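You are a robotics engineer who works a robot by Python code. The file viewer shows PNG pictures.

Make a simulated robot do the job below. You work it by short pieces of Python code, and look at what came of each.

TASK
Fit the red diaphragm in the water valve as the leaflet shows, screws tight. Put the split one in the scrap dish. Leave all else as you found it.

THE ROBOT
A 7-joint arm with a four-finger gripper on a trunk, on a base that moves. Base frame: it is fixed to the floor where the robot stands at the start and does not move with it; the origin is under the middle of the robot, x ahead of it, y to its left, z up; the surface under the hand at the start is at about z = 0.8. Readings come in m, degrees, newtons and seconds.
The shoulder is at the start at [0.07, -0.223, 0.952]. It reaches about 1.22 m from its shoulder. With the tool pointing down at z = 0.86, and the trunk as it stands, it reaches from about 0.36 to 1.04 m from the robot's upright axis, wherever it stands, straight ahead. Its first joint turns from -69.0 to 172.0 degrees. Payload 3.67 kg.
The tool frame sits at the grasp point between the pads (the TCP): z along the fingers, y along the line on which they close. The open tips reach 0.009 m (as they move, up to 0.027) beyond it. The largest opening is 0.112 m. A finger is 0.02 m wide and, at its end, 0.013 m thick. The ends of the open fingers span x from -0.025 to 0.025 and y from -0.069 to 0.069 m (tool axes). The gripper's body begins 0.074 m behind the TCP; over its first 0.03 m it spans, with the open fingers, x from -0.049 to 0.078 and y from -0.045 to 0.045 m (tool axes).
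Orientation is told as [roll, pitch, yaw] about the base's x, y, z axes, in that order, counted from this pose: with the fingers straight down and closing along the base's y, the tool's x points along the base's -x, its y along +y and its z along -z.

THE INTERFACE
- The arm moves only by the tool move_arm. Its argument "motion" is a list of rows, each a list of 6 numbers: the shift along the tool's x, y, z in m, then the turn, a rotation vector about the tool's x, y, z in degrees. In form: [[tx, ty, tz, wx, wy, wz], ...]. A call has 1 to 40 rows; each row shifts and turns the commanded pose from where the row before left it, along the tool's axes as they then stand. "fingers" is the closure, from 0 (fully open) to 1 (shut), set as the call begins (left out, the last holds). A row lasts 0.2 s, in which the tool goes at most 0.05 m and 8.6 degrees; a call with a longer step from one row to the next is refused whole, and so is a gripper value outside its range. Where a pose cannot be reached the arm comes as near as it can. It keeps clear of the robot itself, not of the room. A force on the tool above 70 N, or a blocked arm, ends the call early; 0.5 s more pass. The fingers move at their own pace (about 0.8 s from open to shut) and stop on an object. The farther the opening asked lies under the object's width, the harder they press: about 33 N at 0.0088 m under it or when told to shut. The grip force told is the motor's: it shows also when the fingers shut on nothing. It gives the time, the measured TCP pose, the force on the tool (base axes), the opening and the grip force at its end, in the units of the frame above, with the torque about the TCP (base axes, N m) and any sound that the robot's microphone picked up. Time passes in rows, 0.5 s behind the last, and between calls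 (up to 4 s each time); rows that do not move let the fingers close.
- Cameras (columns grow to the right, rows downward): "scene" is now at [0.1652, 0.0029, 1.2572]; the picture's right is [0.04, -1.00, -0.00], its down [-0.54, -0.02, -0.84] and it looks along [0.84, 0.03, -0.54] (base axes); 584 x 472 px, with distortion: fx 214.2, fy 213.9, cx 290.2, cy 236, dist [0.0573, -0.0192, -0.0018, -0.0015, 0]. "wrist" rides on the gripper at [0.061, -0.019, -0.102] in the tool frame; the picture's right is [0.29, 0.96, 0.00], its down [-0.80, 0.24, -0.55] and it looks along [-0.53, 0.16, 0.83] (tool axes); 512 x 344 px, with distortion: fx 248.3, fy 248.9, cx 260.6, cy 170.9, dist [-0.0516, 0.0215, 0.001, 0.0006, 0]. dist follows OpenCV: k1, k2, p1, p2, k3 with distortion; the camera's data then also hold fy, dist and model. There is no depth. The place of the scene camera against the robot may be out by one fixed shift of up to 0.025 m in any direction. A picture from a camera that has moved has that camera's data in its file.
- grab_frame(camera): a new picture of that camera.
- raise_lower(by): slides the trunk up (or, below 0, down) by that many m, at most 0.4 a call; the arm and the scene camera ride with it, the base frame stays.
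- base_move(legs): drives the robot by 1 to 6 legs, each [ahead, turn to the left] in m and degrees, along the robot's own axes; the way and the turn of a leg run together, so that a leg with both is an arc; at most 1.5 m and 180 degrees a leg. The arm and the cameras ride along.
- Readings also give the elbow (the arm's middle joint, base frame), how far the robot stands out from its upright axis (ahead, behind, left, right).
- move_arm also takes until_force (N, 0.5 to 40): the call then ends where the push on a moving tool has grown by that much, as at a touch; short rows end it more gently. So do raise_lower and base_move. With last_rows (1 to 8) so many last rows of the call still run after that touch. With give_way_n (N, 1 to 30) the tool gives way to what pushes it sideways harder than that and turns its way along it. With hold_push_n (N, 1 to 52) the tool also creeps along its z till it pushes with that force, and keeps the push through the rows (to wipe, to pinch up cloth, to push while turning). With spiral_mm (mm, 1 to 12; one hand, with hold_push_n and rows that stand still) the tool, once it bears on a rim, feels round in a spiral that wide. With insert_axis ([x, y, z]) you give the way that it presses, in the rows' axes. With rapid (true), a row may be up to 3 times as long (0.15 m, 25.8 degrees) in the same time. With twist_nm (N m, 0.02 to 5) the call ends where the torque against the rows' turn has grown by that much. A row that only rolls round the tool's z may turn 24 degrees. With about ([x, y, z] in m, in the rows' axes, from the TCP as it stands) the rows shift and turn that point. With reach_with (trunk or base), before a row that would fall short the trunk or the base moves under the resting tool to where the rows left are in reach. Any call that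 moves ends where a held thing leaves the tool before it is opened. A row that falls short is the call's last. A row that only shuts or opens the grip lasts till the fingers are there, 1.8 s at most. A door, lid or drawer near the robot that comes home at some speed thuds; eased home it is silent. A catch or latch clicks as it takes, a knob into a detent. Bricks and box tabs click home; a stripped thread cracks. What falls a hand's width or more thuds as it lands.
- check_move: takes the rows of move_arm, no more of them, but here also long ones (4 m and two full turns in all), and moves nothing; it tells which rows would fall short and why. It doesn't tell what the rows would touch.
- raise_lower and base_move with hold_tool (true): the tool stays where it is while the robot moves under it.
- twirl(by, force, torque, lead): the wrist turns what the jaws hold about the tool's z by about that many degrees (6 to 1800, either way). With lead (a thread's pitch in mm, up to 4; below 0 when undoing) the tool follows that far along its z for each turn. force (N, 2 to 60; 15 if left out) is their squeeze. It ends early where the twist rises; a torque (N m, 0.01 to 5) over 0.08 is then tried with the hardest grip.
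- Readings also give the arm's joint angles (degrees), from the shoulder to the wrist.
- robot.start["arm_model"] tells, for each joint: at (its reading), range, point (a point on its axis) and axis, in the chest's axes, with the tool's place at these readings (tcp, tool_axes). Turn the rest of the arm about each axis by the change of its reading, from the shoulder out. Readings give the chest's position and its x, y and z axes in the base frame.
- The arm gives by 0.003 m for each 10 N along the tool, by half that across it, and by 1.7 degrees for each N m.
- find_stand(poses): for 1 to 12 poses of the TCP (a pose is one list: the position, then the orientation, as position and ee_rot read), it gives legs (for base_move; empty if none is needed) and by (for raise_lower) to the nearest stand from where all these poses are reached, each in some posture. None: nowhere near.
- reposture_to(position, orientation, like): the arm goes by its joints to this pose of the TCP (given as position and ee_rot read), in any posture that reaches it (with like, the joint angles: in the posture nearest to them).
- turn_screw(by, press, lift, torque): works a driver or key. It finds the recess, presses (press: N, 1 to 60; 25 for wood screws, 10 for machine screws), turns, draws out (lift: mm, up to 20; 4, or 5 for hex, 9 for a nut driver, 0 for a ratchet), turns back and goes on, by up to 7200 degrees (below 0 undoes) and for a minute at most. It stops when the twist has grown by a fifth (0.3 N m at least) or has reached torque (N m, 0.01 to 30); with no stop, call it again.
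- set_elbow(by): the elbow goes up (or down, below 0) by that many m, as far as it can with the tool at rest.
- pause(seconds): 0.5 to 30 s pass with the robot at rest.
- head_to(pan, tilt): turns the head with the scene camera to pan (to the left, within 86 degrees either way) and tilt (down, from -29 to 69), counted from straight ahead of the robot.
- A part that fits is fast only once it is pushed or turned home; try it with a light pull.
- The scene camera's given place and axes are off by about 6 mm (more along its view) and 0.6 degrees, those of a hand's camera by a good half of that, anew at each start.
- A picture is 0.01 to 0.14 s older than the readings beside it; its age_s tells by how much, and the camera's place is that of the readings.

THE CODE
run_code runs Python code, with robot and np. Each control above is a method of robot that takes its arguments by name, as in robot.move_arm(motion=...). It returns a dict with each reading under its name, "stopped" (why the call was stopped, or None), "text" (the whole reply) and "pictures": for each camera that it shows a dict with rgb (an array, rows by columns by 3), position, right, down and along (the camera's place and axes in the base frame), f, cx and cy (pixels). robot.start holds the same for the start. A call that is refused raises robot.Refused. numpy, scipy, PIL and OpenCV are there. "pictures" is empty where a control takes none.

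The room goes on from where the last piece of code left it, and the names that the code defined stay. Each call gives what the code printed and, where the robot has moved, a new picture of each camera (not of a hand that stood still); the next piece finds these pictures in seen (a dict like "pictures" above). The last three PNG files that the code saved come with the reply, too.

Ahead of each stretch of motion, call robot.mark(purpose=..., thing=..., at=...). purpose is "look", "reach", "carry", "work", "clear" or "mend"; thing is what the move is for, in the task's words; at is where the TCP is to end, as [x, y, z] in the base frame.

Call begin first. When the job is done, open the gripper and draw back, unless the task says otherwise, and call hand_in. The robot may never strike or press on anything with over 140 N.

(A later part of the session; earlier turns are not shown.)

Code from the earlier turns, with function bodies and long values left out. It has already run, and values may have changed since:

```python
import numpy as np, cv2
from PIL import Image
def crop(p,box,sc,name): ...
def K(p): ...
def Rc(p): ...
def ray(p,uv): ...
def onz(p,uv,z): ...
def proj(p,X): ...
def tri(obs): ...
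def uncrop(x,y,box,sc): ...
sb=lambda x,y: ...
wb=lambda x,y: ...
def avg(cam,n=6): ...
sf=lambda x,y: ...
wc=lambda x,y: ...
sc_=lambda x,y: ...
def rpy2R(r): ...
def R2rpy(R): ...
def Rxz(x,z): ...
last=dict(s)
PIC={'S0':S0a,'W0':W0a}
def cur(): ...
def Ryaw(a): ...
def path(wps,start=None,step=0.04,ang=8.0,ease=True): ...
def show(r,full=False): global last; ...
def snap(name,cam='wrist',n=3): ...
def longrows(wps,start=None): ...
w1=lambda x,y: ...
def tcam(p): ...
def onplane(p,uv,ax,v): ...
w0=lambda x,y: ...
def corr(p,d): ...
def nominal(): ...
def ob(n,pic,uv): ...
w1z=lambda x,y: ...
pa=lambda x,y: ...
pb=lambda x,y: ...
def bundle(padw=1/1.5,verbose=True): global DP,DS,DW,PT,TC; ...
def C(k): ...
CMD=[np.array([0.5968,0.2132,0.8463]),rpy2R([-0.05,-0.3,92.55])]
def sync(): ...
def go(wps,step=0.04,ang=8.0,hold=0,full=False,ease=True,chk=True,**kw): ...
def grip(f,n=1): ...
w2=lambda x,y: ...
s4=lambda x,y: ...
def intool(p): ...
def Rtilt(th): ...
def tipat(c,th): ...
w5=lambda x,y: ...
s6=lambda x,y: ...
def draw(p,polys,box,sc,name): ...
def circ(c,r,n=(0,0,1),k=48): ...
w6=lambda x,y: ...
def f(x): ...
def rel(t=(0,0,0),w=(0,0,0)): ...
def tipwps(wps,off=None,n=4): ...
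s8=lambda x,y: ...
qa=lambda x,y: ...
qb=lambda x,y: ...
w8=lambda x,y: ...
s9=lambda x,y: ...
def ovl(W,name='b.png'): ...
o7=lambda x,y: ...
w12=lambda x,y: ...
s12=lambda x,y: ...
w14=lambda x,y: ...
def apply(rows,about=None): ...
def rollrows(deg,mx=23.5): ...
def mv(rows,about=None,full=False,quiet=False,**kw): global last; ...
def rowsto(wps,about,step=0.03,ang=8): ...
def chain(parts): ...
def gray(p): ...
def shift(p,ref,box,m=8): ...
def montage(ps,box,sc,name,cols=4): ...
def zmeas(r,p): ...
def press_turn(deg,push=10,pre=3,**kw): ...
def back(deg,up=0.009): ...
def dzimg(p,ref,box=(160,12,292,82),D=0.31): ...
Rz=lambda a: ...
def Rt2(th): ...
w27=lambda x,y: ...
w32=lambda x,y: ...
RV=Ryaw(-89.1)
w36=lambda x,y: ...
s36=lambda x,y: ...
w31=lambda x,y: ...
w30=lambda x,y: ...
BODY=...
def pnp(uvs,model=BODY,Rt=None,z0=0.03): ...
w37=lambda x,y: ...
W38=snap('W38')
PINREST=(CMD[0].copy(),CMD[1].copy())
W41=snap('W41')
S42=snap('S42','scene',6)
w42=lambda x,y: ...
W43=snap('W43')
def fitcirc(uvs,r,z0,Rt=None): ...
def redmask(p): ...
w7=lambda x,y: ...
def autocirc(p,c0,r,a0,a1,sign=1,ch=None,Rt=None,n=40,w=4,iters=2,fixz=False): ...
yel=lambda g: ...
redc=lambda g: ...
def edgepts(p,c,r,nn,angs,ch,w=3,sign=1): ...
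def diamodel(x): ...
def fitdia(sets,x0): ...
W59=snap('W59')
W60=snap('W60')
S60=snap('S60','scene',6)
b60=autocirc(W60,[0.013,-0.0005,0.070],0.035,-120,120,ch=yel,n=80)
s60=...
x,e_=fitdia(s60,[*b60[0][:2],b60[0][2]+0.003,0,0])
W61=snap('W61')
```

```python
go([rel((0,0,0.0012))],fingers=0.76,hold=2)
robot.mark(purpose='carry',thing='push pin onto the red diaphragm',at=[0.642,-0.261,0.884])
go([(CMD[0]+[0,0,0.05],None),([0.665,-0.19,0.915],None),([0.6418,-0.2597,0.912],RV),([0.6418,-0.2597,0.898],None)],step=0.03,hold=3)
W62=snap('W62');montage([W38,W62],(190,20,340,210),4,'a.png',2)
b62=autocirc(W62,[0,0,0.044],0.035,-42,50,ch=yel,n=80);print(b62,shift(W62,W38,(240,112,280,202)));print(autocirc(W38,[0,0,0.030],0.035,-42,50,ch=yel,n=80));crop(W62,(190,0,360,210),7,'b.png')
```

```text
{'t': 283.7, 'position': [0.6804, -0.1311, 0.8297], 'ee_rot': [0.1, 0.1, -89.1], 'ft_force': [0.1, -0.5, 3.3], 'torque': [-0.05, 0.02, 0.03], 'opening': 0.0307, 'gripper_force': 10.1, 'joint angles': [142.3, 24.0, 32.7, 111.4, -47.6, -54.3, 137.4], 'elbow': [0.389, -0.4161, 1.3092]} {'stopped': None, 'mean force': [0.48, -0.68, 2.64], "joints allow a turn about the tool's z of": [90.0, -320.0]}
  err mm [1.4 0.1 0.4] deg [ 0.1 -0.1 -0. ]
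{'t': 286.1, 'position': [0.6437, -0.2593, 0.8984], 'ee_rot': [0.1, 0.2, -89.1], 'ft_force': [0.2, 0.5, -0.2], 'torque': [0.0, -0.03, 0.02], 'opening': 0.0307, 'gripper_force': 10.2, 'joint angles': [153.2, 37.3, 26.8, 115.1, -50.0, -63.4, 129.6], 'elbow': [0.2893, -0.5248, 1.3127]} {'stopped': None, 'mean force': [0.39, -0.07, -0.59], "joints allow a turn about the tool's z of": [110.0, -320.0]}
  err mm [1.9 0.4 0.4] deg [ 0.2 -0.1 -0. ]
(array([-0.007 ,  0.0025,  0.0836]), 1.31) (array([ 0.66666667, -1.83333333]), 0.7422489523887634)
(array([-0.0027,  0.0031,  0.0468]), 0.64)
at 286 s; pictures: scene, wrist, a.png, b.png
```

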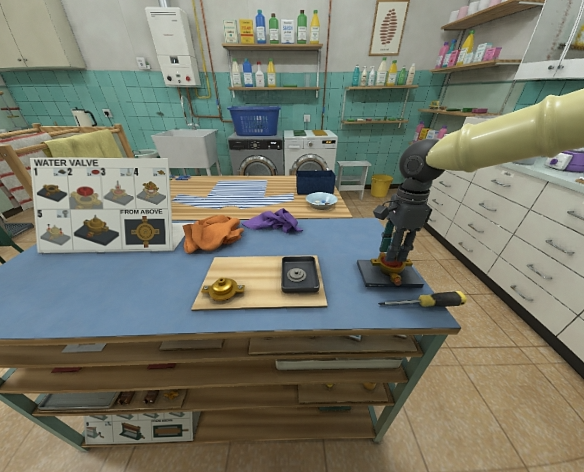

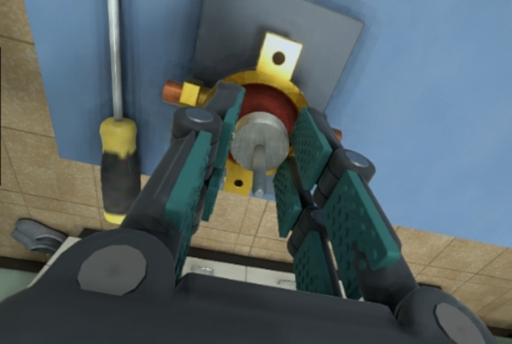

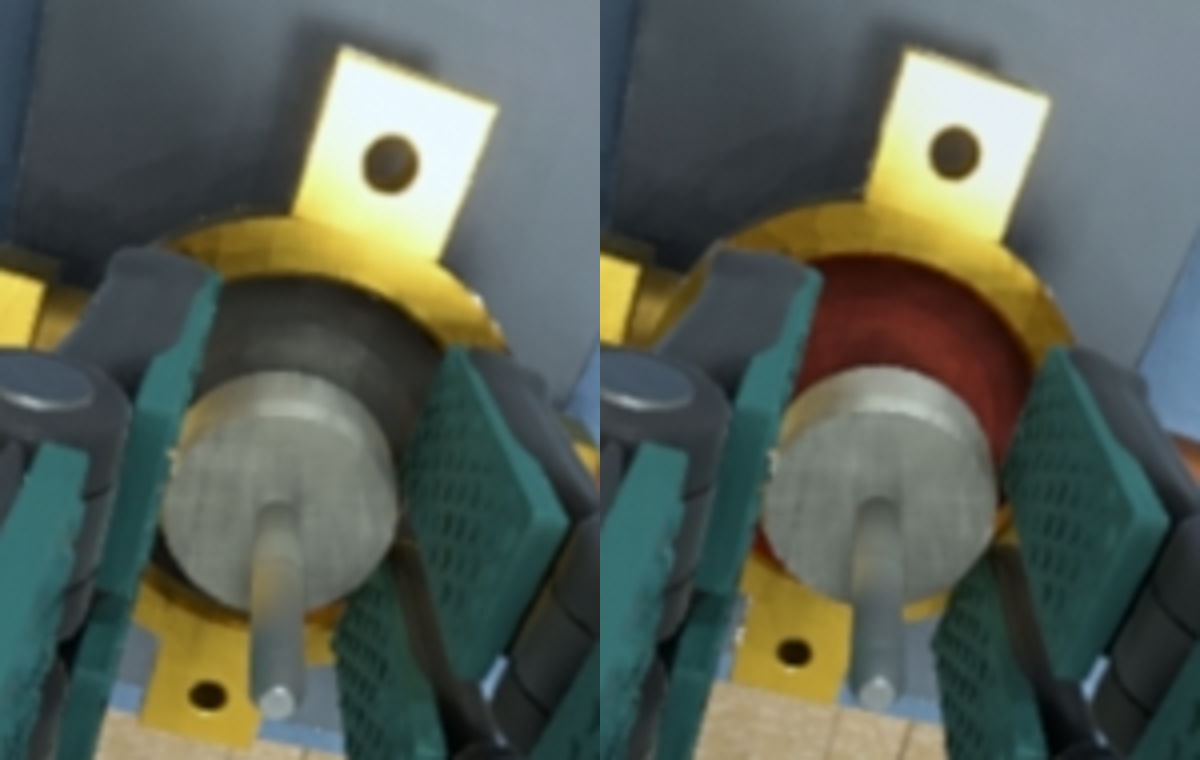

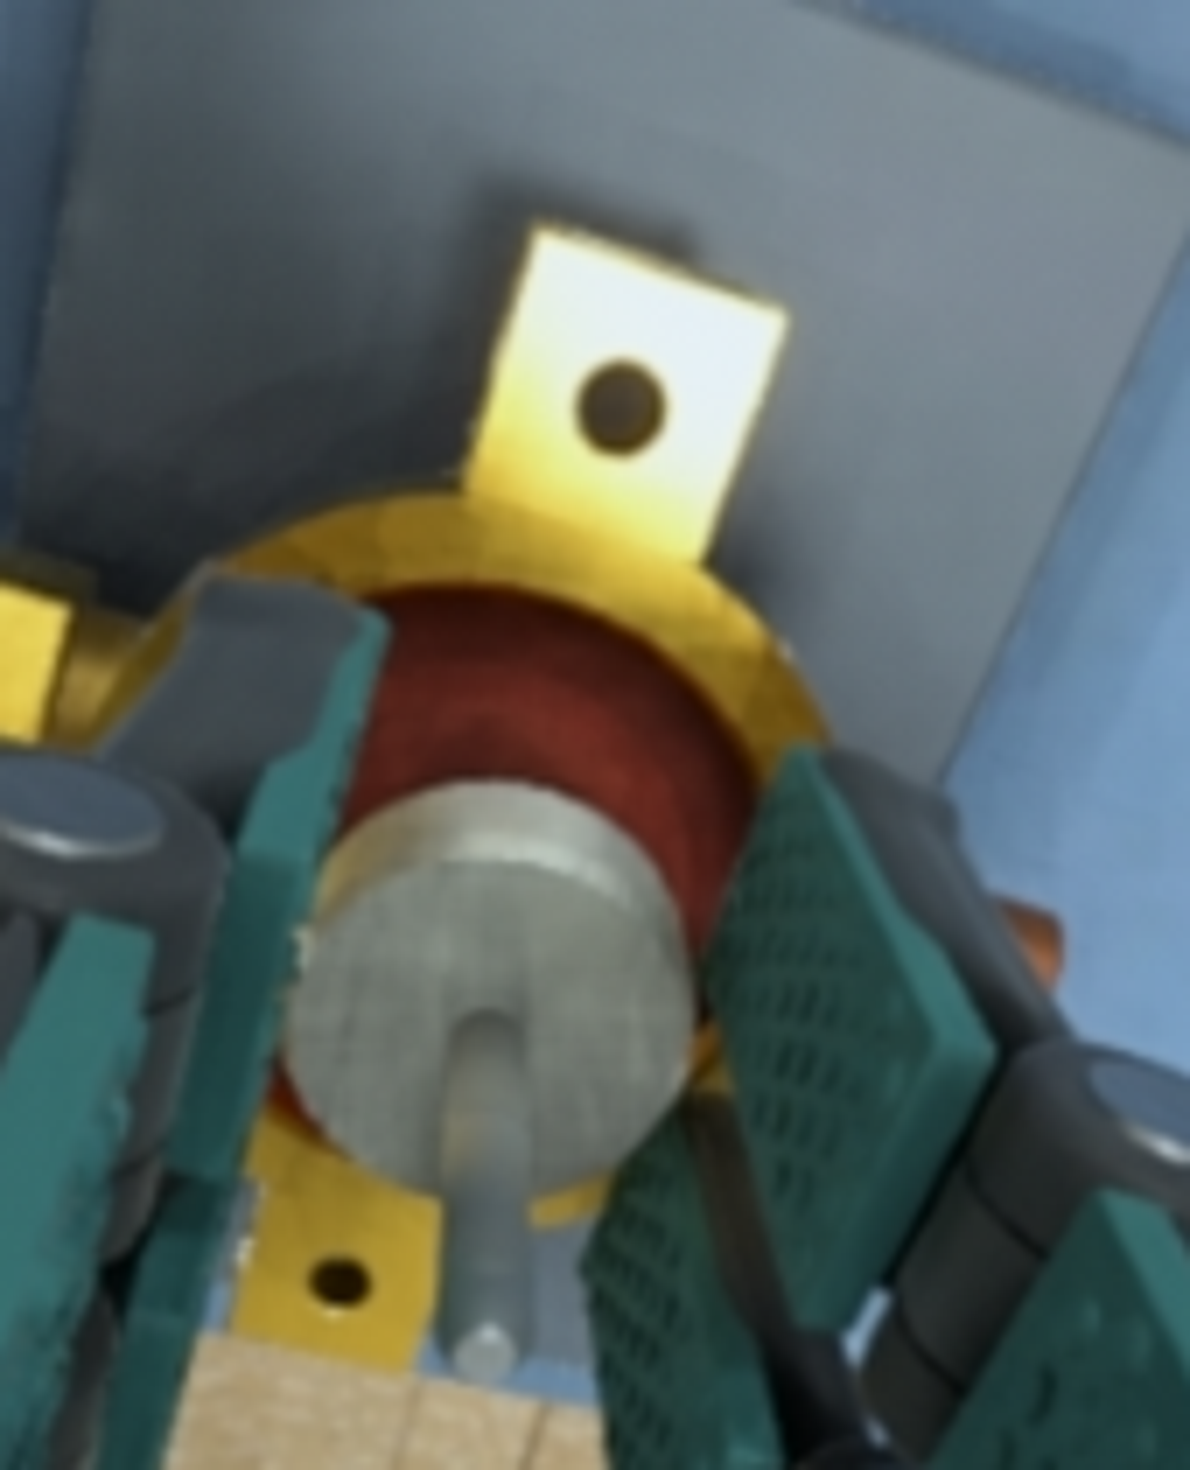

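```python
def blob(p,uv,rad):
    g=cv2.resize(p['rgb'][...,:2].mean(2).astype(np.float32),None,fx=6,fy=6,interpolation=cv2.INTER_CUBIC);c=(np.array(uv)+.5)*6-.5
    for _ in range(3):
        x0,y0=int(c[0]-rad*6),int(c[1]-rad*6);n=int(rad*12)+1;w=g[y0:y0+n,x0:x0+n];yy,xx=np.mgrid[:n,:n];rr=np.hypot(xx+x0-c[0],yy+y0-c[1])
        ring=np.median(w[(rr>rad*6-5)&(rr<rad*6)]);lo=np.percentile(w[rr<rad*3],30);m=(w<(ring+lo)/2)&(rr<rad*6)
        c=np.array([xx[m].mean()+x0,yy[m].mean()+y0])
    return (c+.5)/6-.5
def bodyfit(p,guess,corners=(None,)*4):
    uv=proj(TC,np.array(guess)+BODY[4:]);h=[blob(p,uv[0],11),blob(p,uv[1],7)]
    return pnp(list(corners)+h,Rt=p['Rt'],z0=guess[2])
m4=lambda x,y:uncrop(x,y,(190,20),4)
print('W38',bodyfit(W38,[-0.001,0,0.030]),pnp([m4(341,45),m4(499,106),m4(139,722),m4(251,748),m4(391,163),m4(208,696)],Rt=W38['Rt']))
print('W62',bodyfit(W62,[-0.0015,-0.002,0.044]),pnp([w7(535,226),w7(791,316),w7(229,1333),w7(416,1370),w7(621,409),w7(340,1282)]))
PINM=lambda W,pts,top:(fitcirc(pts,0.0158,0.018,Rt=W['Rt']),top)
for nm,W,pts,top in(('38',W38,[m4(*a) for a in [(162,510),(185,445),(280,409),(365,445),(399,515),(370,580),(320,608),(230,603),(180,565)]],m4(279,701)),('62',W62,[w7(*a) for a in [(285,1010),(325,915),(490,853),(640,915),(695,1030),(650,1130),(560,1188),(400,1183),(315,1115)]],w7(485,1351))):
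    c,_=fitcirc(pts,0.0158,0.018,Rt=W['Rt']);print(nm,c,_,onplane(TC,top,2,c[2]-0.0385).round(4))
```

```text
W38 (array([-2.000e-04,  4.000e-04,  2.990e-02,  3.783e-01]), 0.0) (array([-2.00e-04,  6.00e-04,  3.07e-02,  3.65e-01]), 0.94)
W62 (array([-0.0021, -0.0026,  0.0433,  0.2885]), 0.0) (array([-0.0024, -0.0022,  0.0444,  0.0562]), 0.69)
38 [-0.0025  0.0004  0.0201] 0.44 [-0.0026  0.0005 -0.0184]
62 [-0.0034  0.0005  0.0234] 0.58 [-0.0041  0.0007 -0.0151]
at 286 s; pictures: none, as the robot has not moved
```

```python
go([rel((-0.0013,-0.0031,0.001))],step=0.002,hold=3)
W63=snap('W63');b=bodyfit(W63,[-0.001,0.0,0.042])[0];print(b)
```

```text
{'t': 287.4, 'position': [0.6405, -0.2621, 0.8968], 'ee_rot': [0.1, 0.2, -89.1], 'ft_force': [-0.7, -0.1, 0.4], 'torque': [-0.01, -0.02, 0.02], 'opening': 0.0307, 'gripper_force': 10.0, 'joint angles': [153.5, 37.6, 26.5, 115.6, -50.1, -63.3, 129.6], 'elbow': [0.2871, -0.5288, 1.3132]} {'stopped': None, 'mean force': [-0.2, -0.47, 0.02], "joints allow a turn about the tool's z of": [110.0, -320.0]}
  err mm [ 1.8 -1.1 -0.2] deg [ 0.2 -0.1 -0. ]
[0.0004 0.0005 0.0425 0.2759]
at 287 s; pictures: scene, wrist
```

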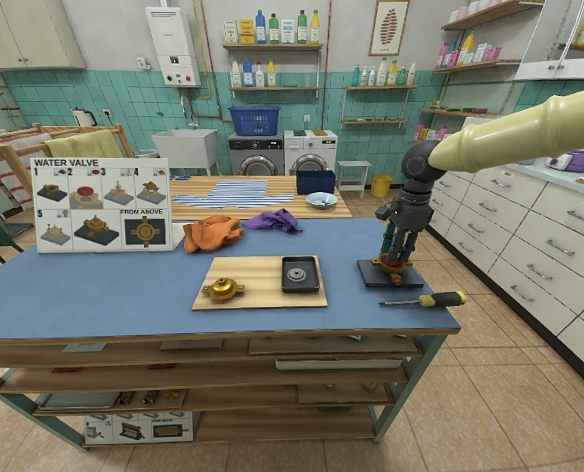

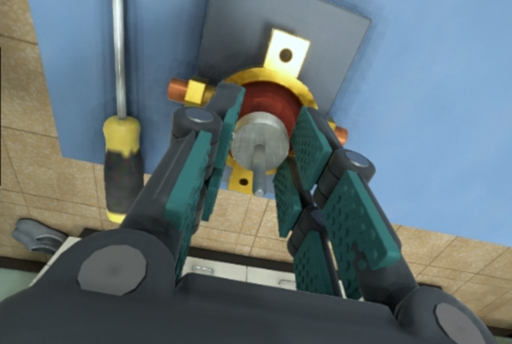

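```python
go([rel((0.0007,0,0.002))],step=0.002,hold=2)
W64=snap('W64');b=bodyfit(W64,[-0.001,0.0,0.040])[0];print(b)
dx=np.clip((b[:2]-[-0.0008,0.0006])*0.6,-0.001,0.001)
r=go([rel((*dx,0.002)),rel((*dx,b[2]-0.0315))],step=0.002,until_force=4,hold=2)
W65=snap('W65');print(bodyfit(W65,[-0.001,0.0,0.033]));montage([W38,W65],(190,20,340,210),4,'a.png',2)
```

```text
{'t': 288.3, 'position': [0.6396, -0.2616, 0.8943], 'ee_rot': [0.1, 0.2, -89.1], 'ft_force': [-1.1, 0.7, 0.3], 'torque': [-0.01, -0.03, -0.01], 'opening': 0.0307, 'gripper_force': 9.5, 'joint angles': [153.5, 37.6, 26.4, 115.7, -50.2, -63.1, 129.7], 'elbow': [0.2849, -0.5285, 1.3123]} {'stopped': None, 'mean force': [-0.24, -0.02, -0.37], "joints allow a turn about the tool's z of": [110.0, -320.0]}
  err mm [ 0.9 -1.3 -0.7] deg [ 0.2 -0.1 -0. ]
[0.0005 0.0009 0.0404 0.2214]
{'t': 289.6, 'position': [0.6397, -0.2605, 0.8925], 'ee_rot': [0.1, 0.2, -89.1], 'ft_force': [-0.7, 0.6, 0.2], 'torque': [-0.02, -0.04, -0.03], 'opening': 0.0307, 'gripper_force': 10.0, 'joint angles': [153.5, 37.4, 26.2, 115.9, -50.1, -62.8, 129.7], 'elbow': [0.2903, -0.5236, 1.3135]} {'stopped': "stopped in row 4: the force on the tool changed by as much as was asked; the commanded pose now lies on the row's line, as far along as the tool got", "joints allow a turn about the tool's z of": [110.0, -320.0], 'stopped in row 4': "the force on the tool changed by as much as was asked; the commanded pose now lies on the row's line, as far along as the tool got"}
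(array([-0.0004,  0.0015,  0.0389,  0.2003]), 0.0)
at 290 s; pictures: scene, wrist, a.png
```

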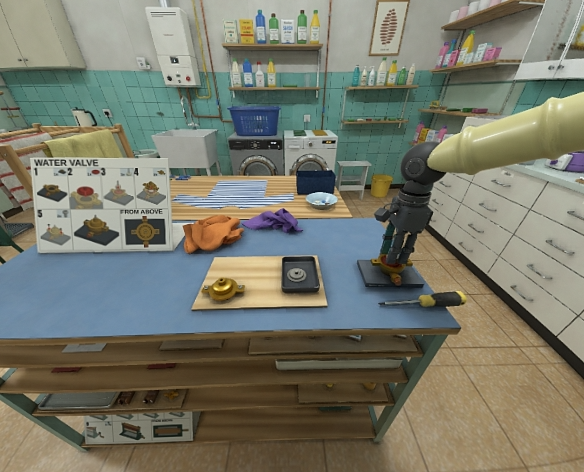

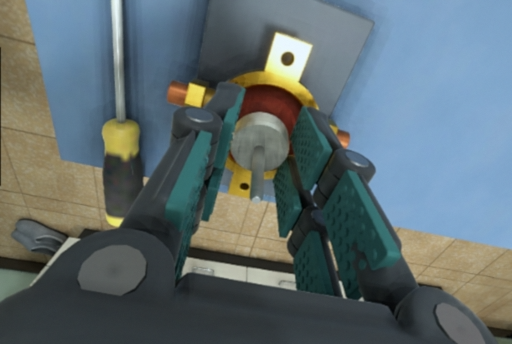

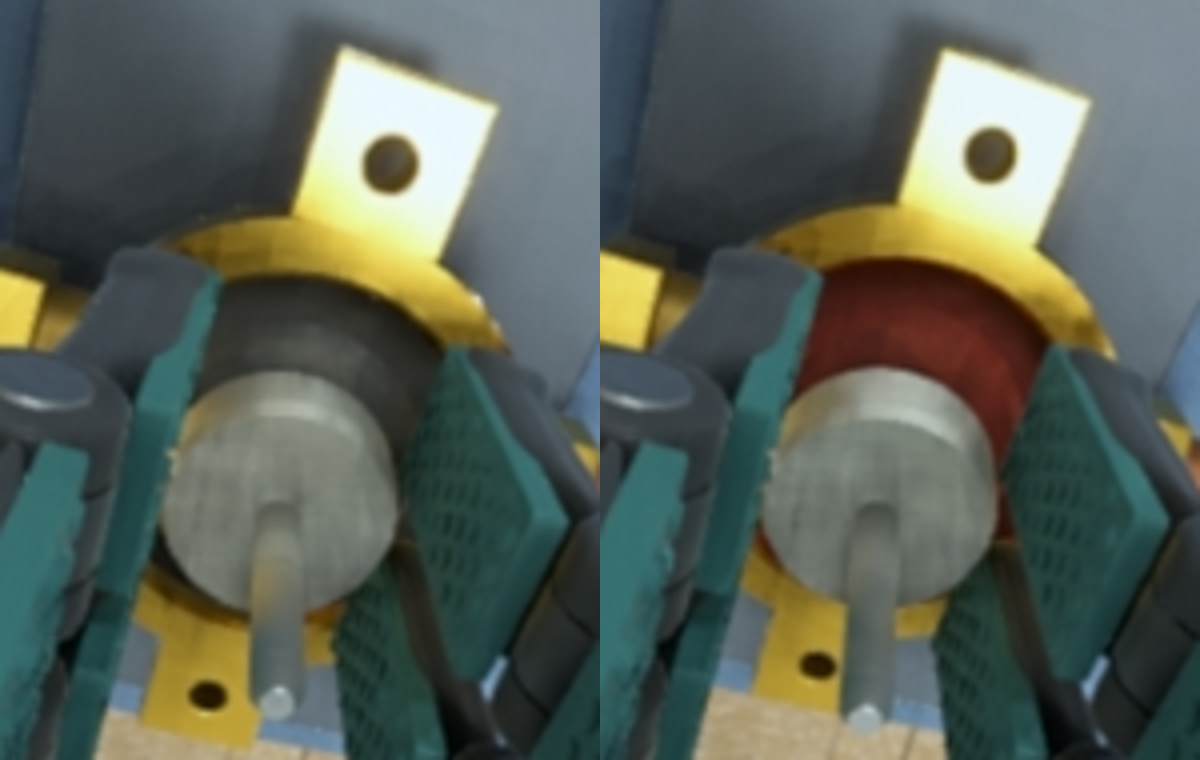

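```python
r=mv([[0.0002,0.0005,0,0,0,0],[0.0002,0.0005,0,0,0,0],[0]*6,[0]*6])
W66=snap('W66');b=bodyfit(W66,[-0.001,0.0,0.039])[0];print(b)
crop(W66,(190,20,340,210),6,'a.png')
```

```text
{'t': 290.5, 'position': [0.6406, -0.2599, 0.8934], 'ee_rot': [0.1, 0.2, -89.1], 'ft_force': [-0.1, 0.1, -0.1], 'torque': [0.01, -0.02, -0.01], 'opening': 0.0307, 'gripper_force': 10.1, 'joint angles': [153.4, 37.2, 26.2, 115.8, -50.1, -62.7, 129.7], 'elbow': [0.2888, -0.5228, 1.3142]} {'stopped': None, 'mean force': [0.04, 0.26, -0.1], "joints allow a turn about the tool's z of": [110.0, -320.0]}
  err mm [-0.1  0.2  0.9] deg [0. 0. 0.]
[-0.0013  0.0008  0.0385  0.2405]
at 291 s; pictures: scene, wrist, a.png
```

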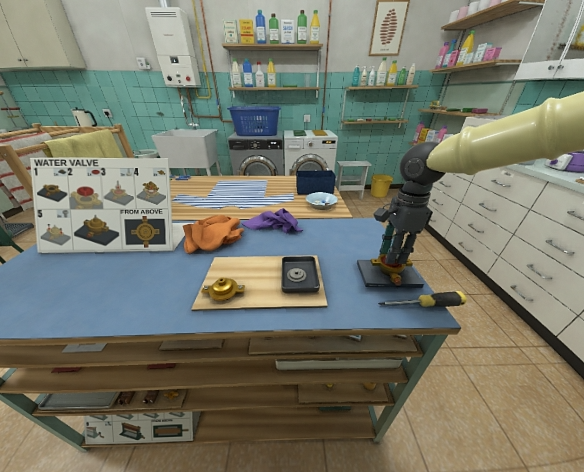

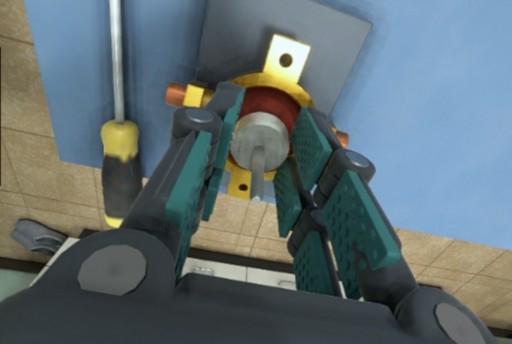

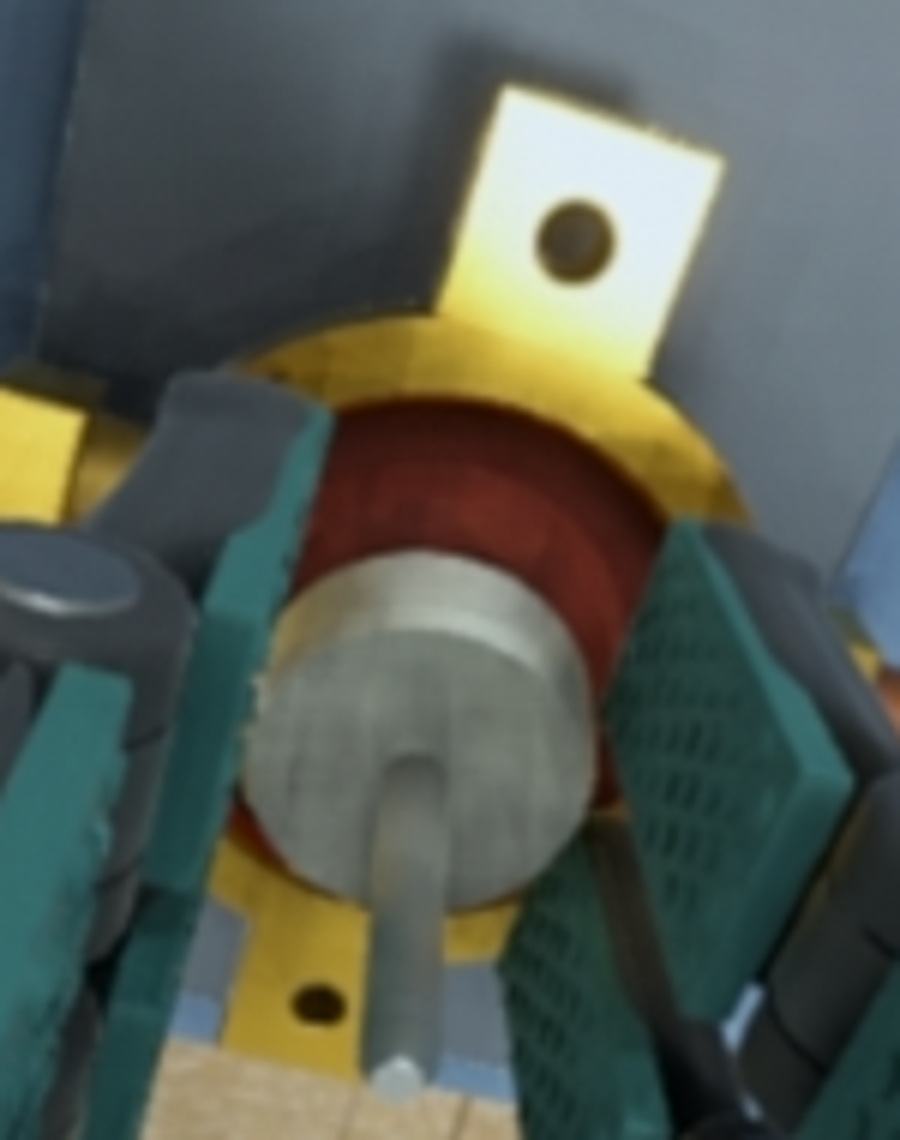

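```python
import inspect
W67=snap('W67'); S67=snap('S67','scene')
print(last['position'],last['ee_rot'],last['ft_force'],last['opening'])
montage([PIC['W38'] if 'W38' in PIC else W38,W67],(120,20,400,300),3,'a.png',cols=2)
print(bodyfit(W67,[-0.0013,0.0008,0.0385]))
Image.fromarray(S67['rgb']).resize((1168,944),Image.BICUBIC).save('b.png')
Image.fromarray(W67['rgb']).resize((1024,688),Image.BICUBIC).save('c.png')
```

```text
[0.6406, -0.2599, 0.8934] [0.1, 0.2, -89.1] [-0.1, 0.1, -0.1] 0.0307
(array([-0.0013,  0.0008,  0.0386,  0.2445]), 0.0)
at 291 s; pictures: a.png, b.png, c.png
```

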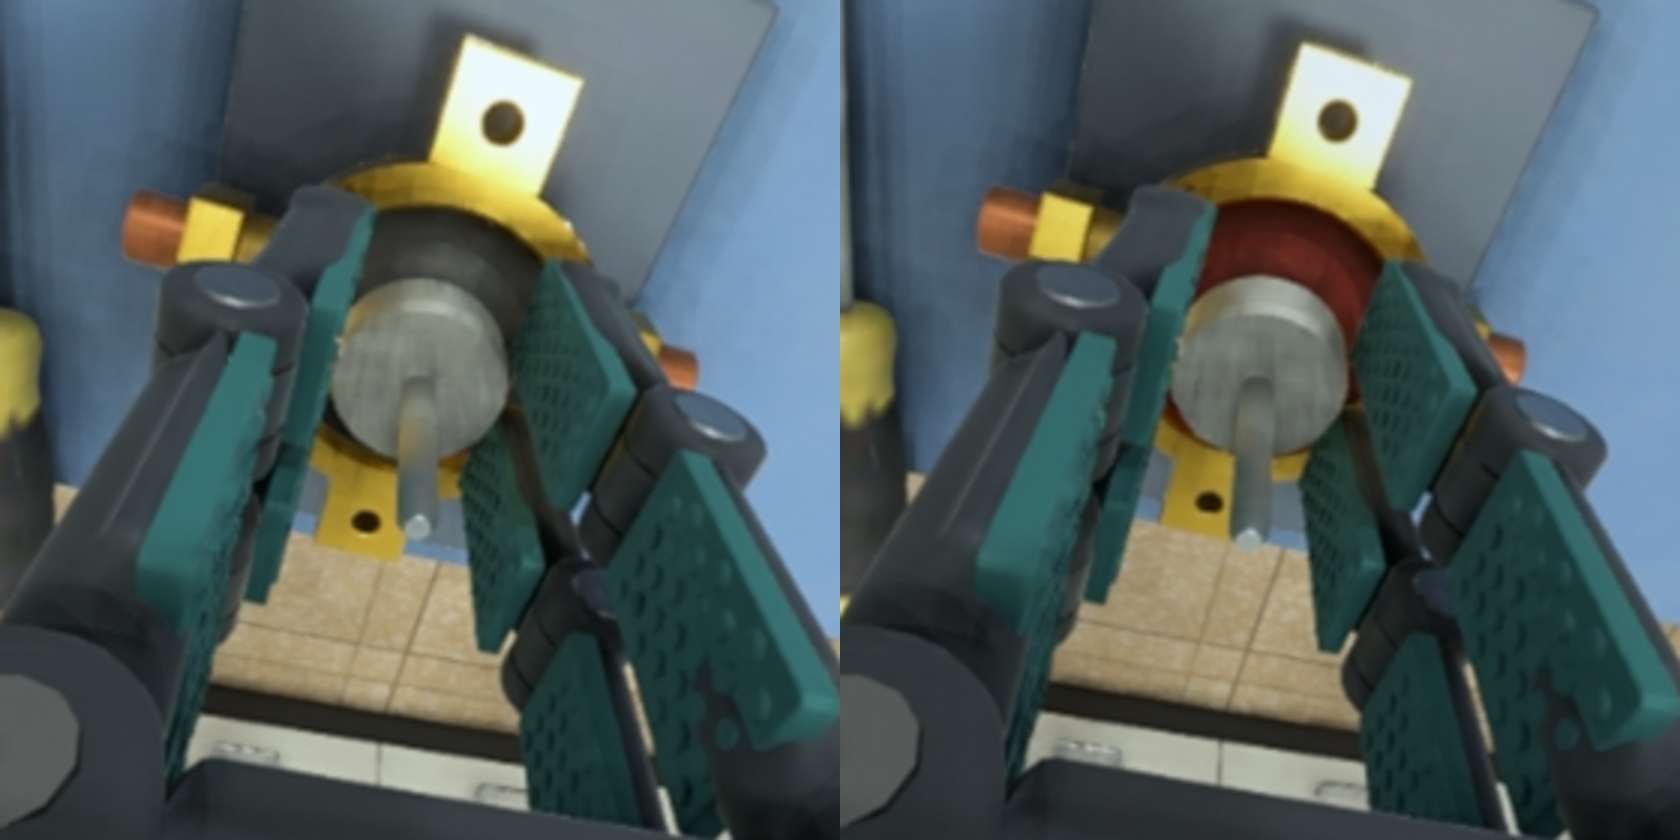

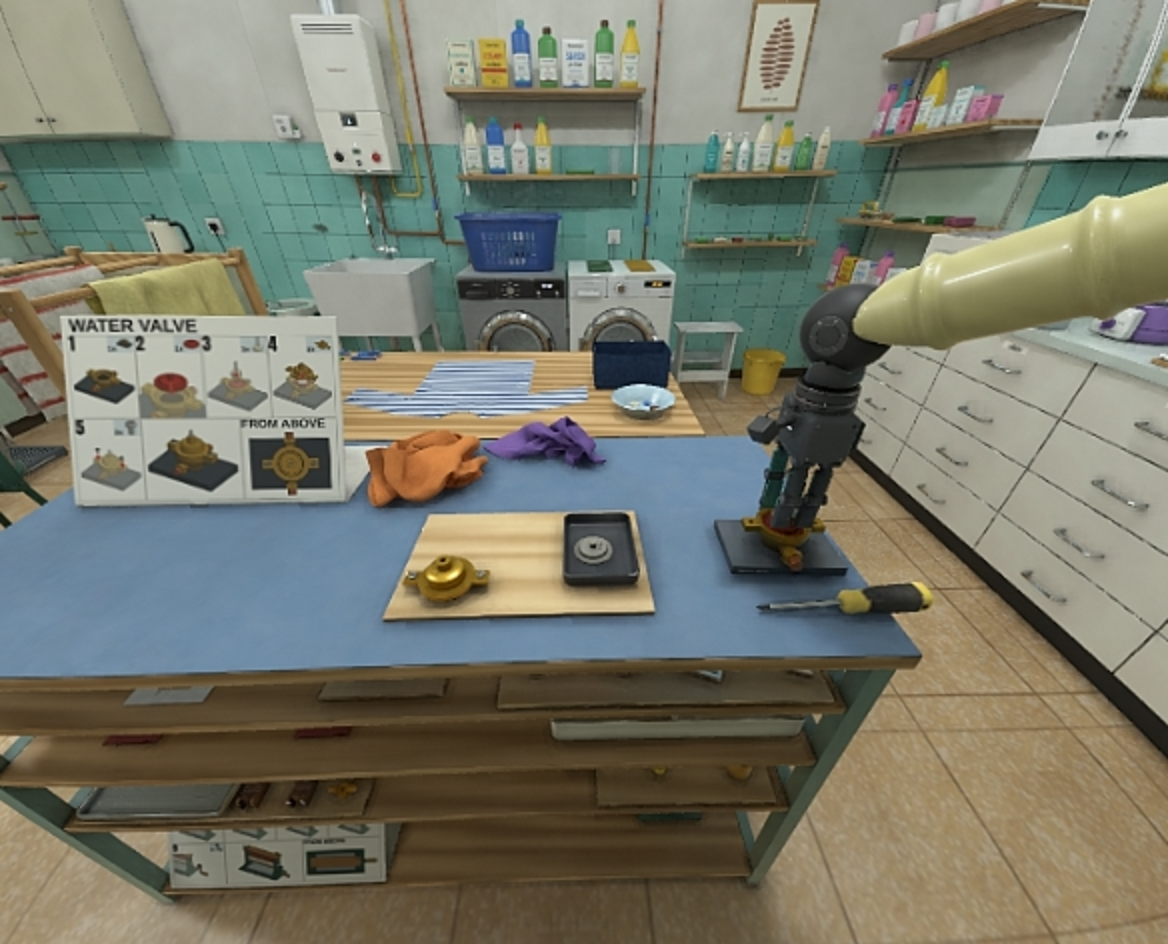

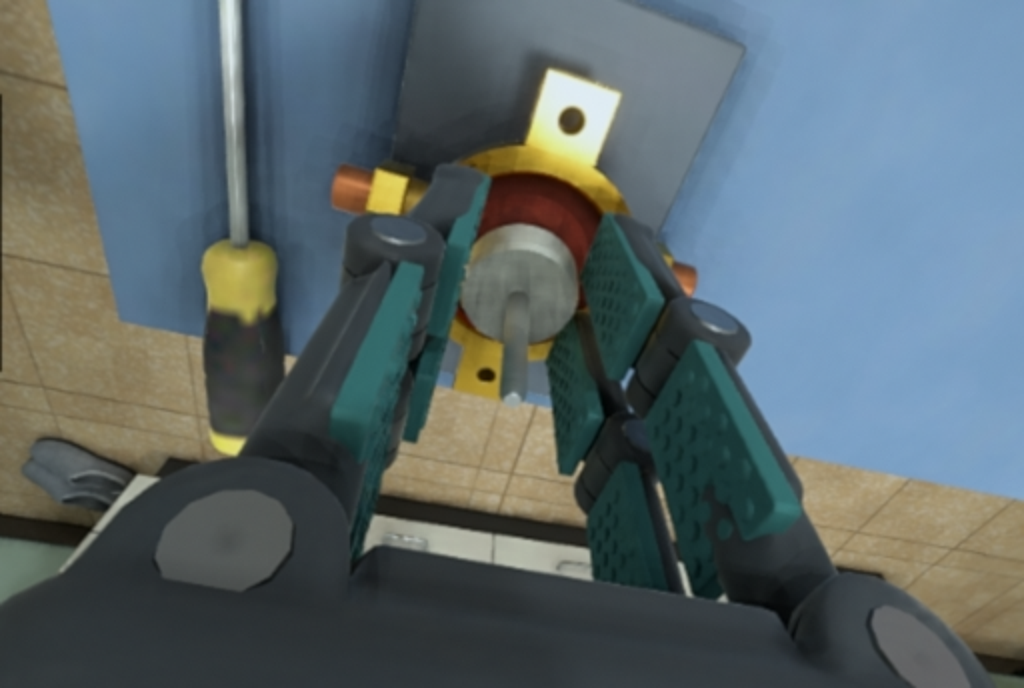

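```python
print('ref',bodyfit(PIC['W38'],[-0.0013,0.0008,0.0315]))
print(sorted(PIC.keys(),key=lambda s:(s[0],int(''.join(c for c in s if c.isdigit()) or 0))))
ks=[k for k in ['W38','W62','W63','W64','W65','W66','W67'] if k in PIC]
montage([PIC[k] for k in ks],(215,95,305,215),5,'a.png',cols=4)
for k in ks: print(k,PIC[k]['tcp'].round(4),PIC[k]['opening'])
```

```text
ref (array([-2.000e-04,  4.000e-04,  2.990e-02,  3.783e-01]), 0.0)
['S0', 'S1', 'S4', 'S6', 'S7', 'S8', 'S9', 'S10', 'S11', 'S12', 'S14', 'S15', 'S16', 'S17', 'S20', 'S21', 'S22', 'S24', 'S25', 'S26', 'S30', 'S31', 'S32', 'S36', 'S39', 'S42', 'S46', 'S47', 'S56', 'S59', 'S60', 'S67', 'W0', 'WL0', 'W1', 'W2', 'W3', 'W4', 'W5', 'W6', 'W7', 'W8', 'W10', 'W11', 'W12', 'W13', 'W14', 'W15', 'W16', 'W17', 'W18', 'W19', 'W20', 'W22', 'W23', 'W25', 'W26', 'W27', 'W28', 'W29', 'W30', 'W31', 'W32', 'W33', 'W34', 'W35', 'W36', 'W37', 'W38', 'W39', 'W40', 'W41', 'W42', 'W43', 'W44', 'W45', 'W46', 'W47', 'W48', 'W49', 'W50', 'W51', 'W52', 'W53', 'W54', 'W55', 'W56', 'W57', 'W58', 'W59', 'W60', 'W61', 'W62', 'W63', 'W64', 'W65', 'W66', 'W67']
W38 [ 0.6404 -0.2615  0.8836] 0.0309
W62 [ 0.6437 -0.2593  0.8984] 0.0307
W63 [ 0.6405 -0.2621  0.8968] 0.0307
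W64 [ 0.6396 -0.2616  0.8943] 0.0307
W65 [ 0.6397 -0.2605  0.8925] 0.0307
W66 [ 0.6406 -0.2599  0.8934] 0.0307
W67 [ 0.6406 -0.2599  0.8934] 0.0307
at 291 s; pictures: a.png
```

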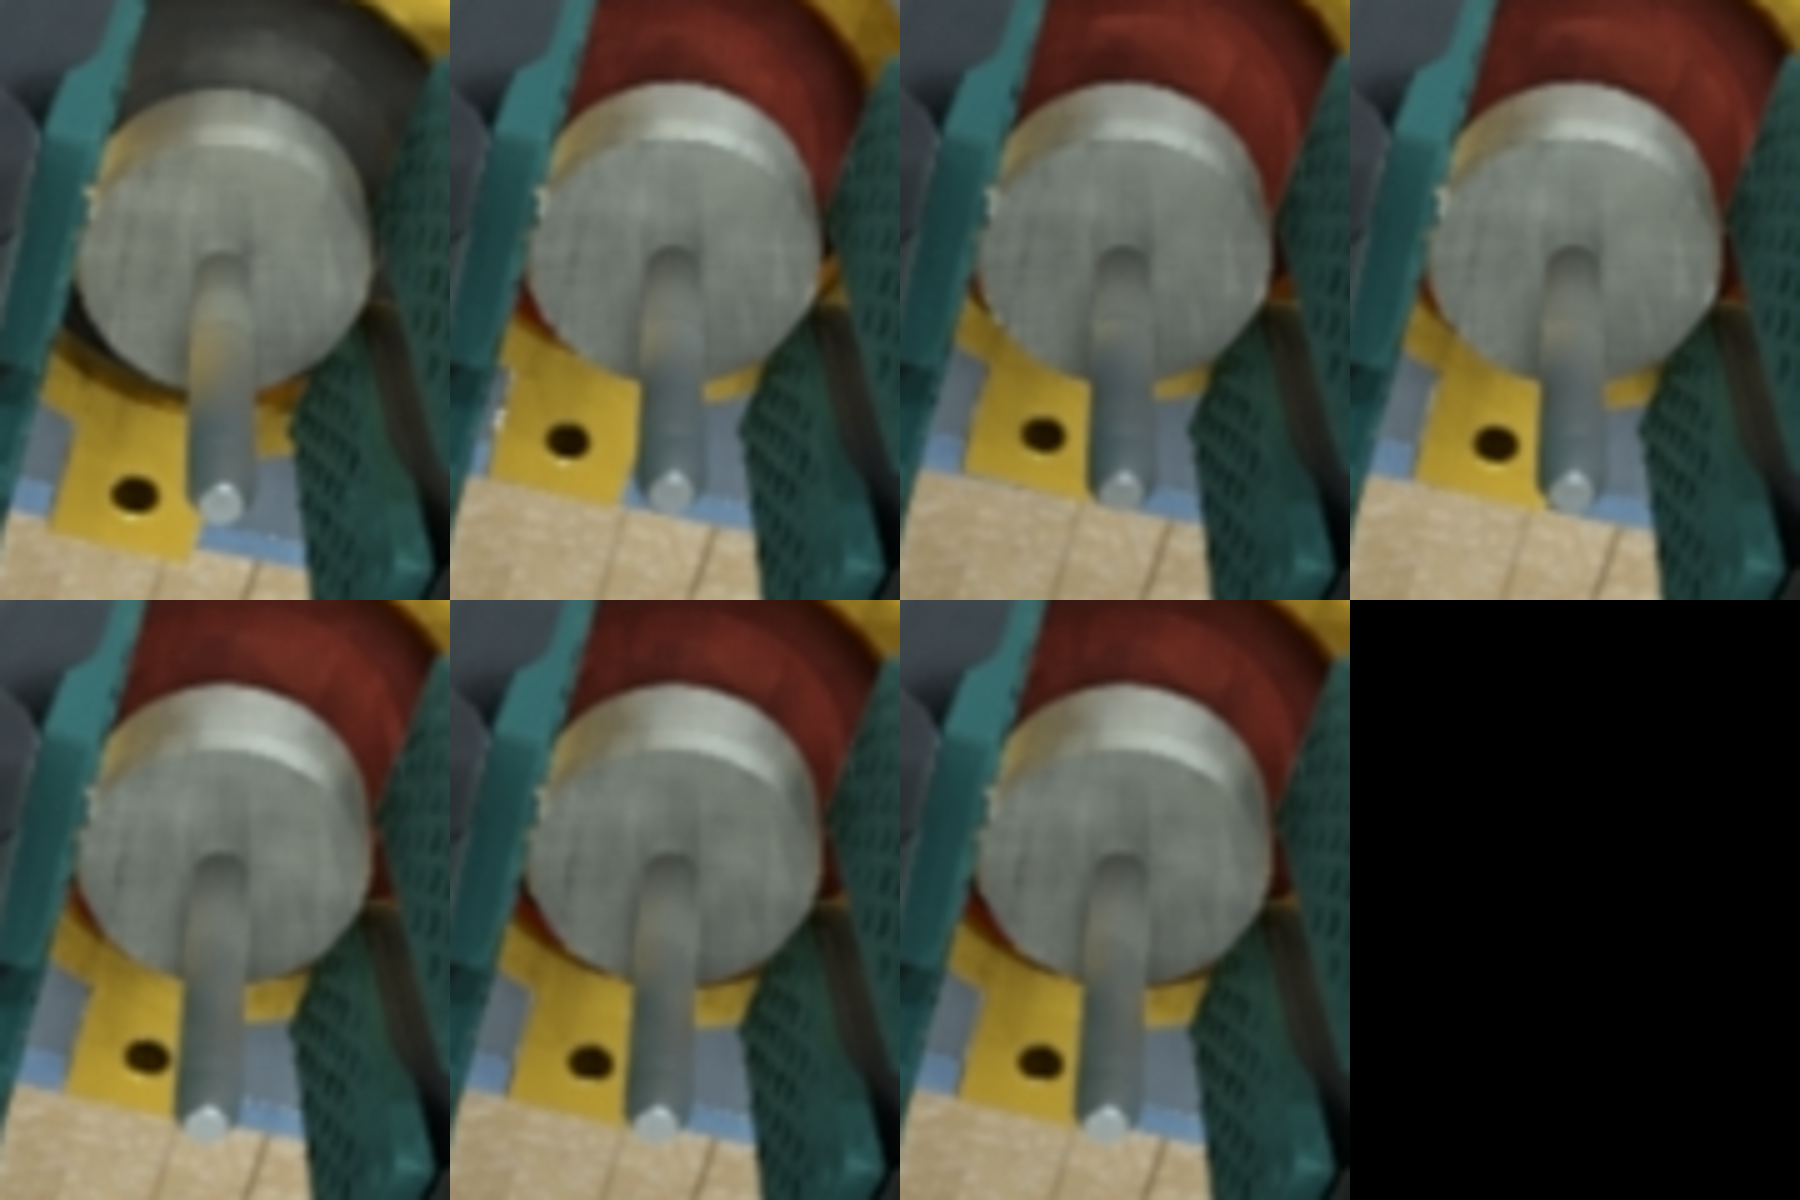

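```python
robot.mark(purpose="carry",thing="push pin",at=[0.6406,-0.2601,0.8855])
r=go([rel((0,0,0.0025))],step=0.001,hold=2)
W68=snap('W68'); print(bodyfit(W68,[-0.0013,0.0008,0.036]))
montage([PIC[k] for k in ['W38','W67','W68']],(215,95,305,215),5,'a.png',cols=4)
```

```text
{'t': 291.8, 'position': [0.6403, -0.2605, 0.8913], 'ee_rot': [0.1, 0.2, -89.1], 'ft_force': [0.5, 0.5, -0.8], 'torque': [-0.02, -0.02, 0.03], 'opening': 0.0307, 'gripper_force': 9.9, 'joint angles': [153.3, 37.2, 26.1, 115.8, -50.2, -62.5, 129.7], 'elbow': [0.2901, -0.5263, 1.311]} {'stopped': None, 'mean force': [0.46, -0.12, 0.1], "joints allow a turn about the tool's z of": [110.0, -320.0]}
  err mm [-0.4 -0.4  1.3] deg [0. 0. 0.]
(array([-0.0007,  0.0005,  0.0372,  0.2143]), 0.0)
at 292 s; pictures: scene, wrist, a.png
```

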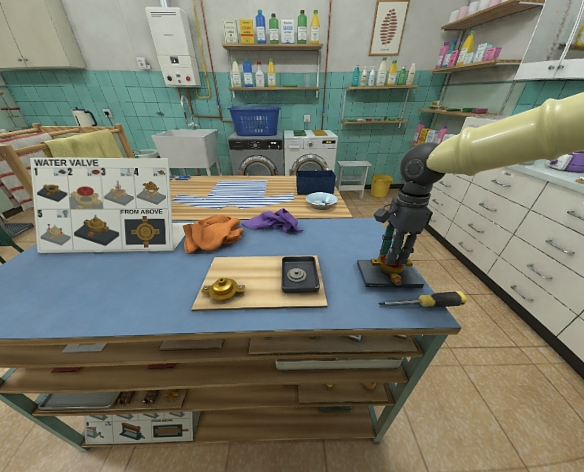

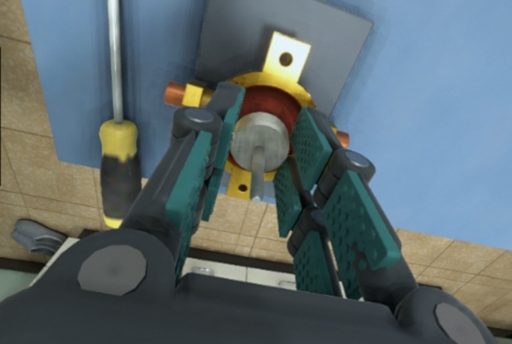

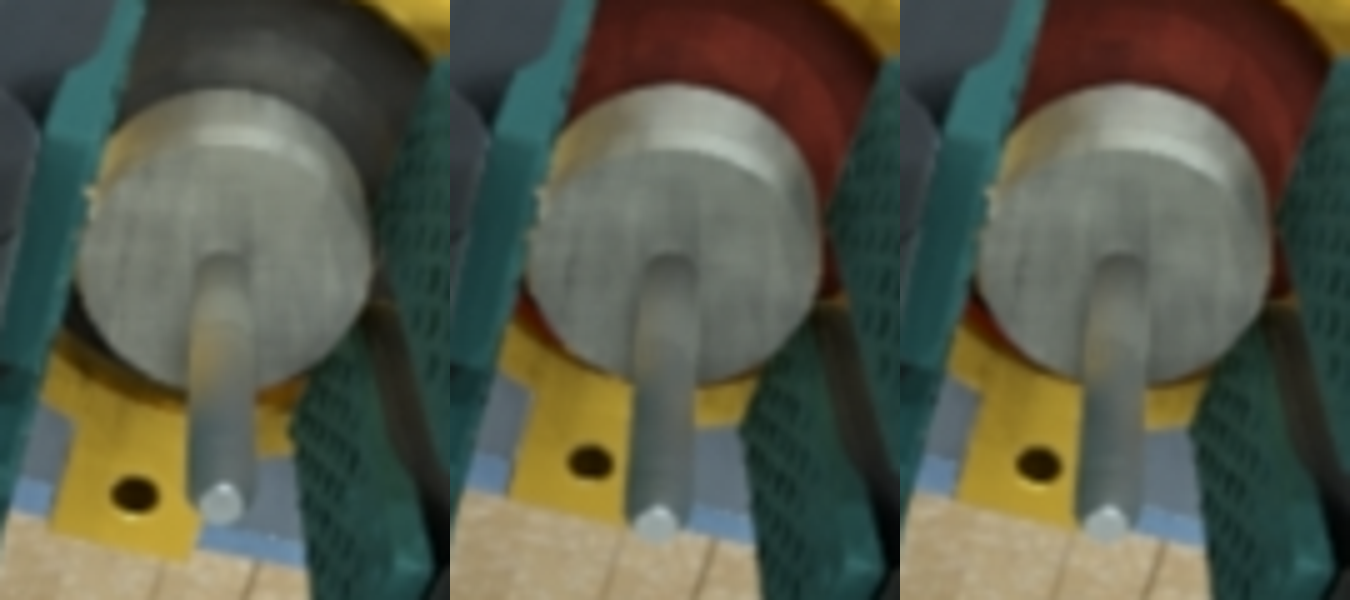

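```python
r=go([rel((0.0002,0,0.0035))],step=0.001,hold=2)
W69=snap('W69'); print(bodyfit(W69,[-0.001,0.0006,0.034]))
montage([PIC[k] for k in ['W38','W68','W69']],(215,95,305,215),5,'a.png',cols=4)
```

```text
{'t': 293.3, 'position': [0.6404, -0.2609, 0.8875], 'ee_rot': [0.1, 0.2, -89.1], 'ft_force': [-0.1, -0.4, 0.4], 'torque': [0.01, -0.02, 0.01], 'opening': 0.0307, 'gripper_force': 10.0, 'joint angles': [153.1, 37.1, 25.9, 115.9, -50.3, -62.1, 129.8], 'elbow': [0.2924, -0.5192, 1.3111]} {'stopped': None, 'mean force': [-0.22, -0.31, -0.26], "joints allow a turn about the tool's z of": [110.0, -320.0]}
  err mm [-0.3 -1.   1. ] deg [0. 0. 0.]
(array([-0.0007,  0.0005,  0.0332,  0.2197]), 0.0)
at 293 s; pictures: scene, wrist, a.png
```

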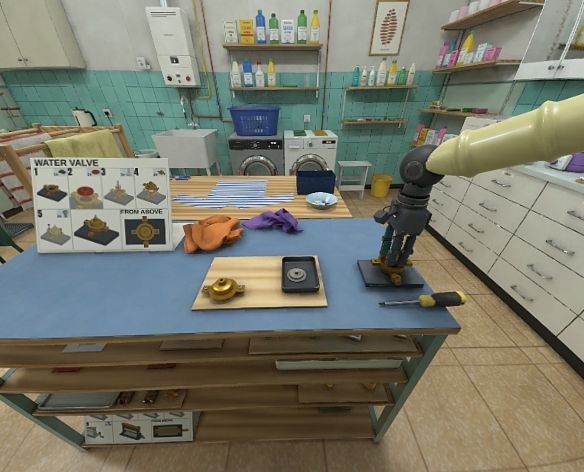

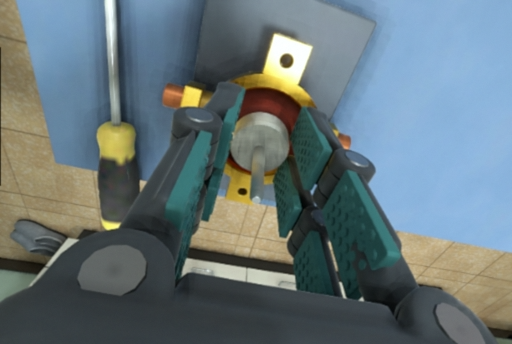

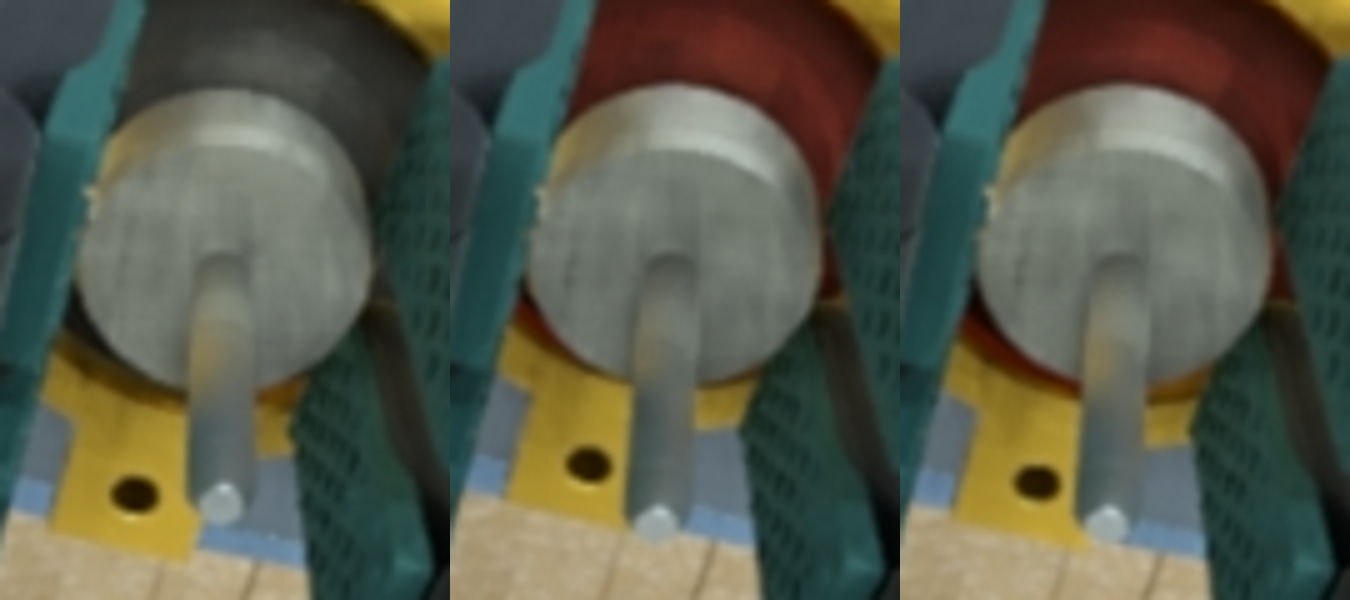

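```python
r=go([rel((0,0,0.002))],step=0.001,hold=2)
W70=snap('W70'); print(bodyfit(W70,[-0.001,0.0006,0.0315]))
montage([PIC[k] for k in ['W38','W69','W70']],(215,95,305,215),5,'a.png',cols=4)
```

```text
{'t': 294.6, 'position': [0.641, -0.2608, 0.8854], 'ee_rot': [0.1, 0.1, -89.1], 'ft_force': [-0.1, 0.1, 0.8], 'torque': [-0.02, -0.03, 0.02], 'opening': 0.0307, 'gripper_force': 9.6, 'joint angles': [153.0, 37.0, 25.8, 116.0, -50.4, -61.9, 129.8], 'elbow': [0.2933, -0.525, 1.3116]} {'stopped': None, 'mean force': [-0.03, -0.37, 0.8], "joints allow a turn about the tool's z of": [110.0, -320.0]}
  err mm [ 0.3 -0.9  0.9] deg [-0.1 -0.   0. ]
(array([-0.001 ,  0.0003,  0.0316,  0.2731]), 0.0)
at 295 s; pictures: scene, wrist, a.png
```

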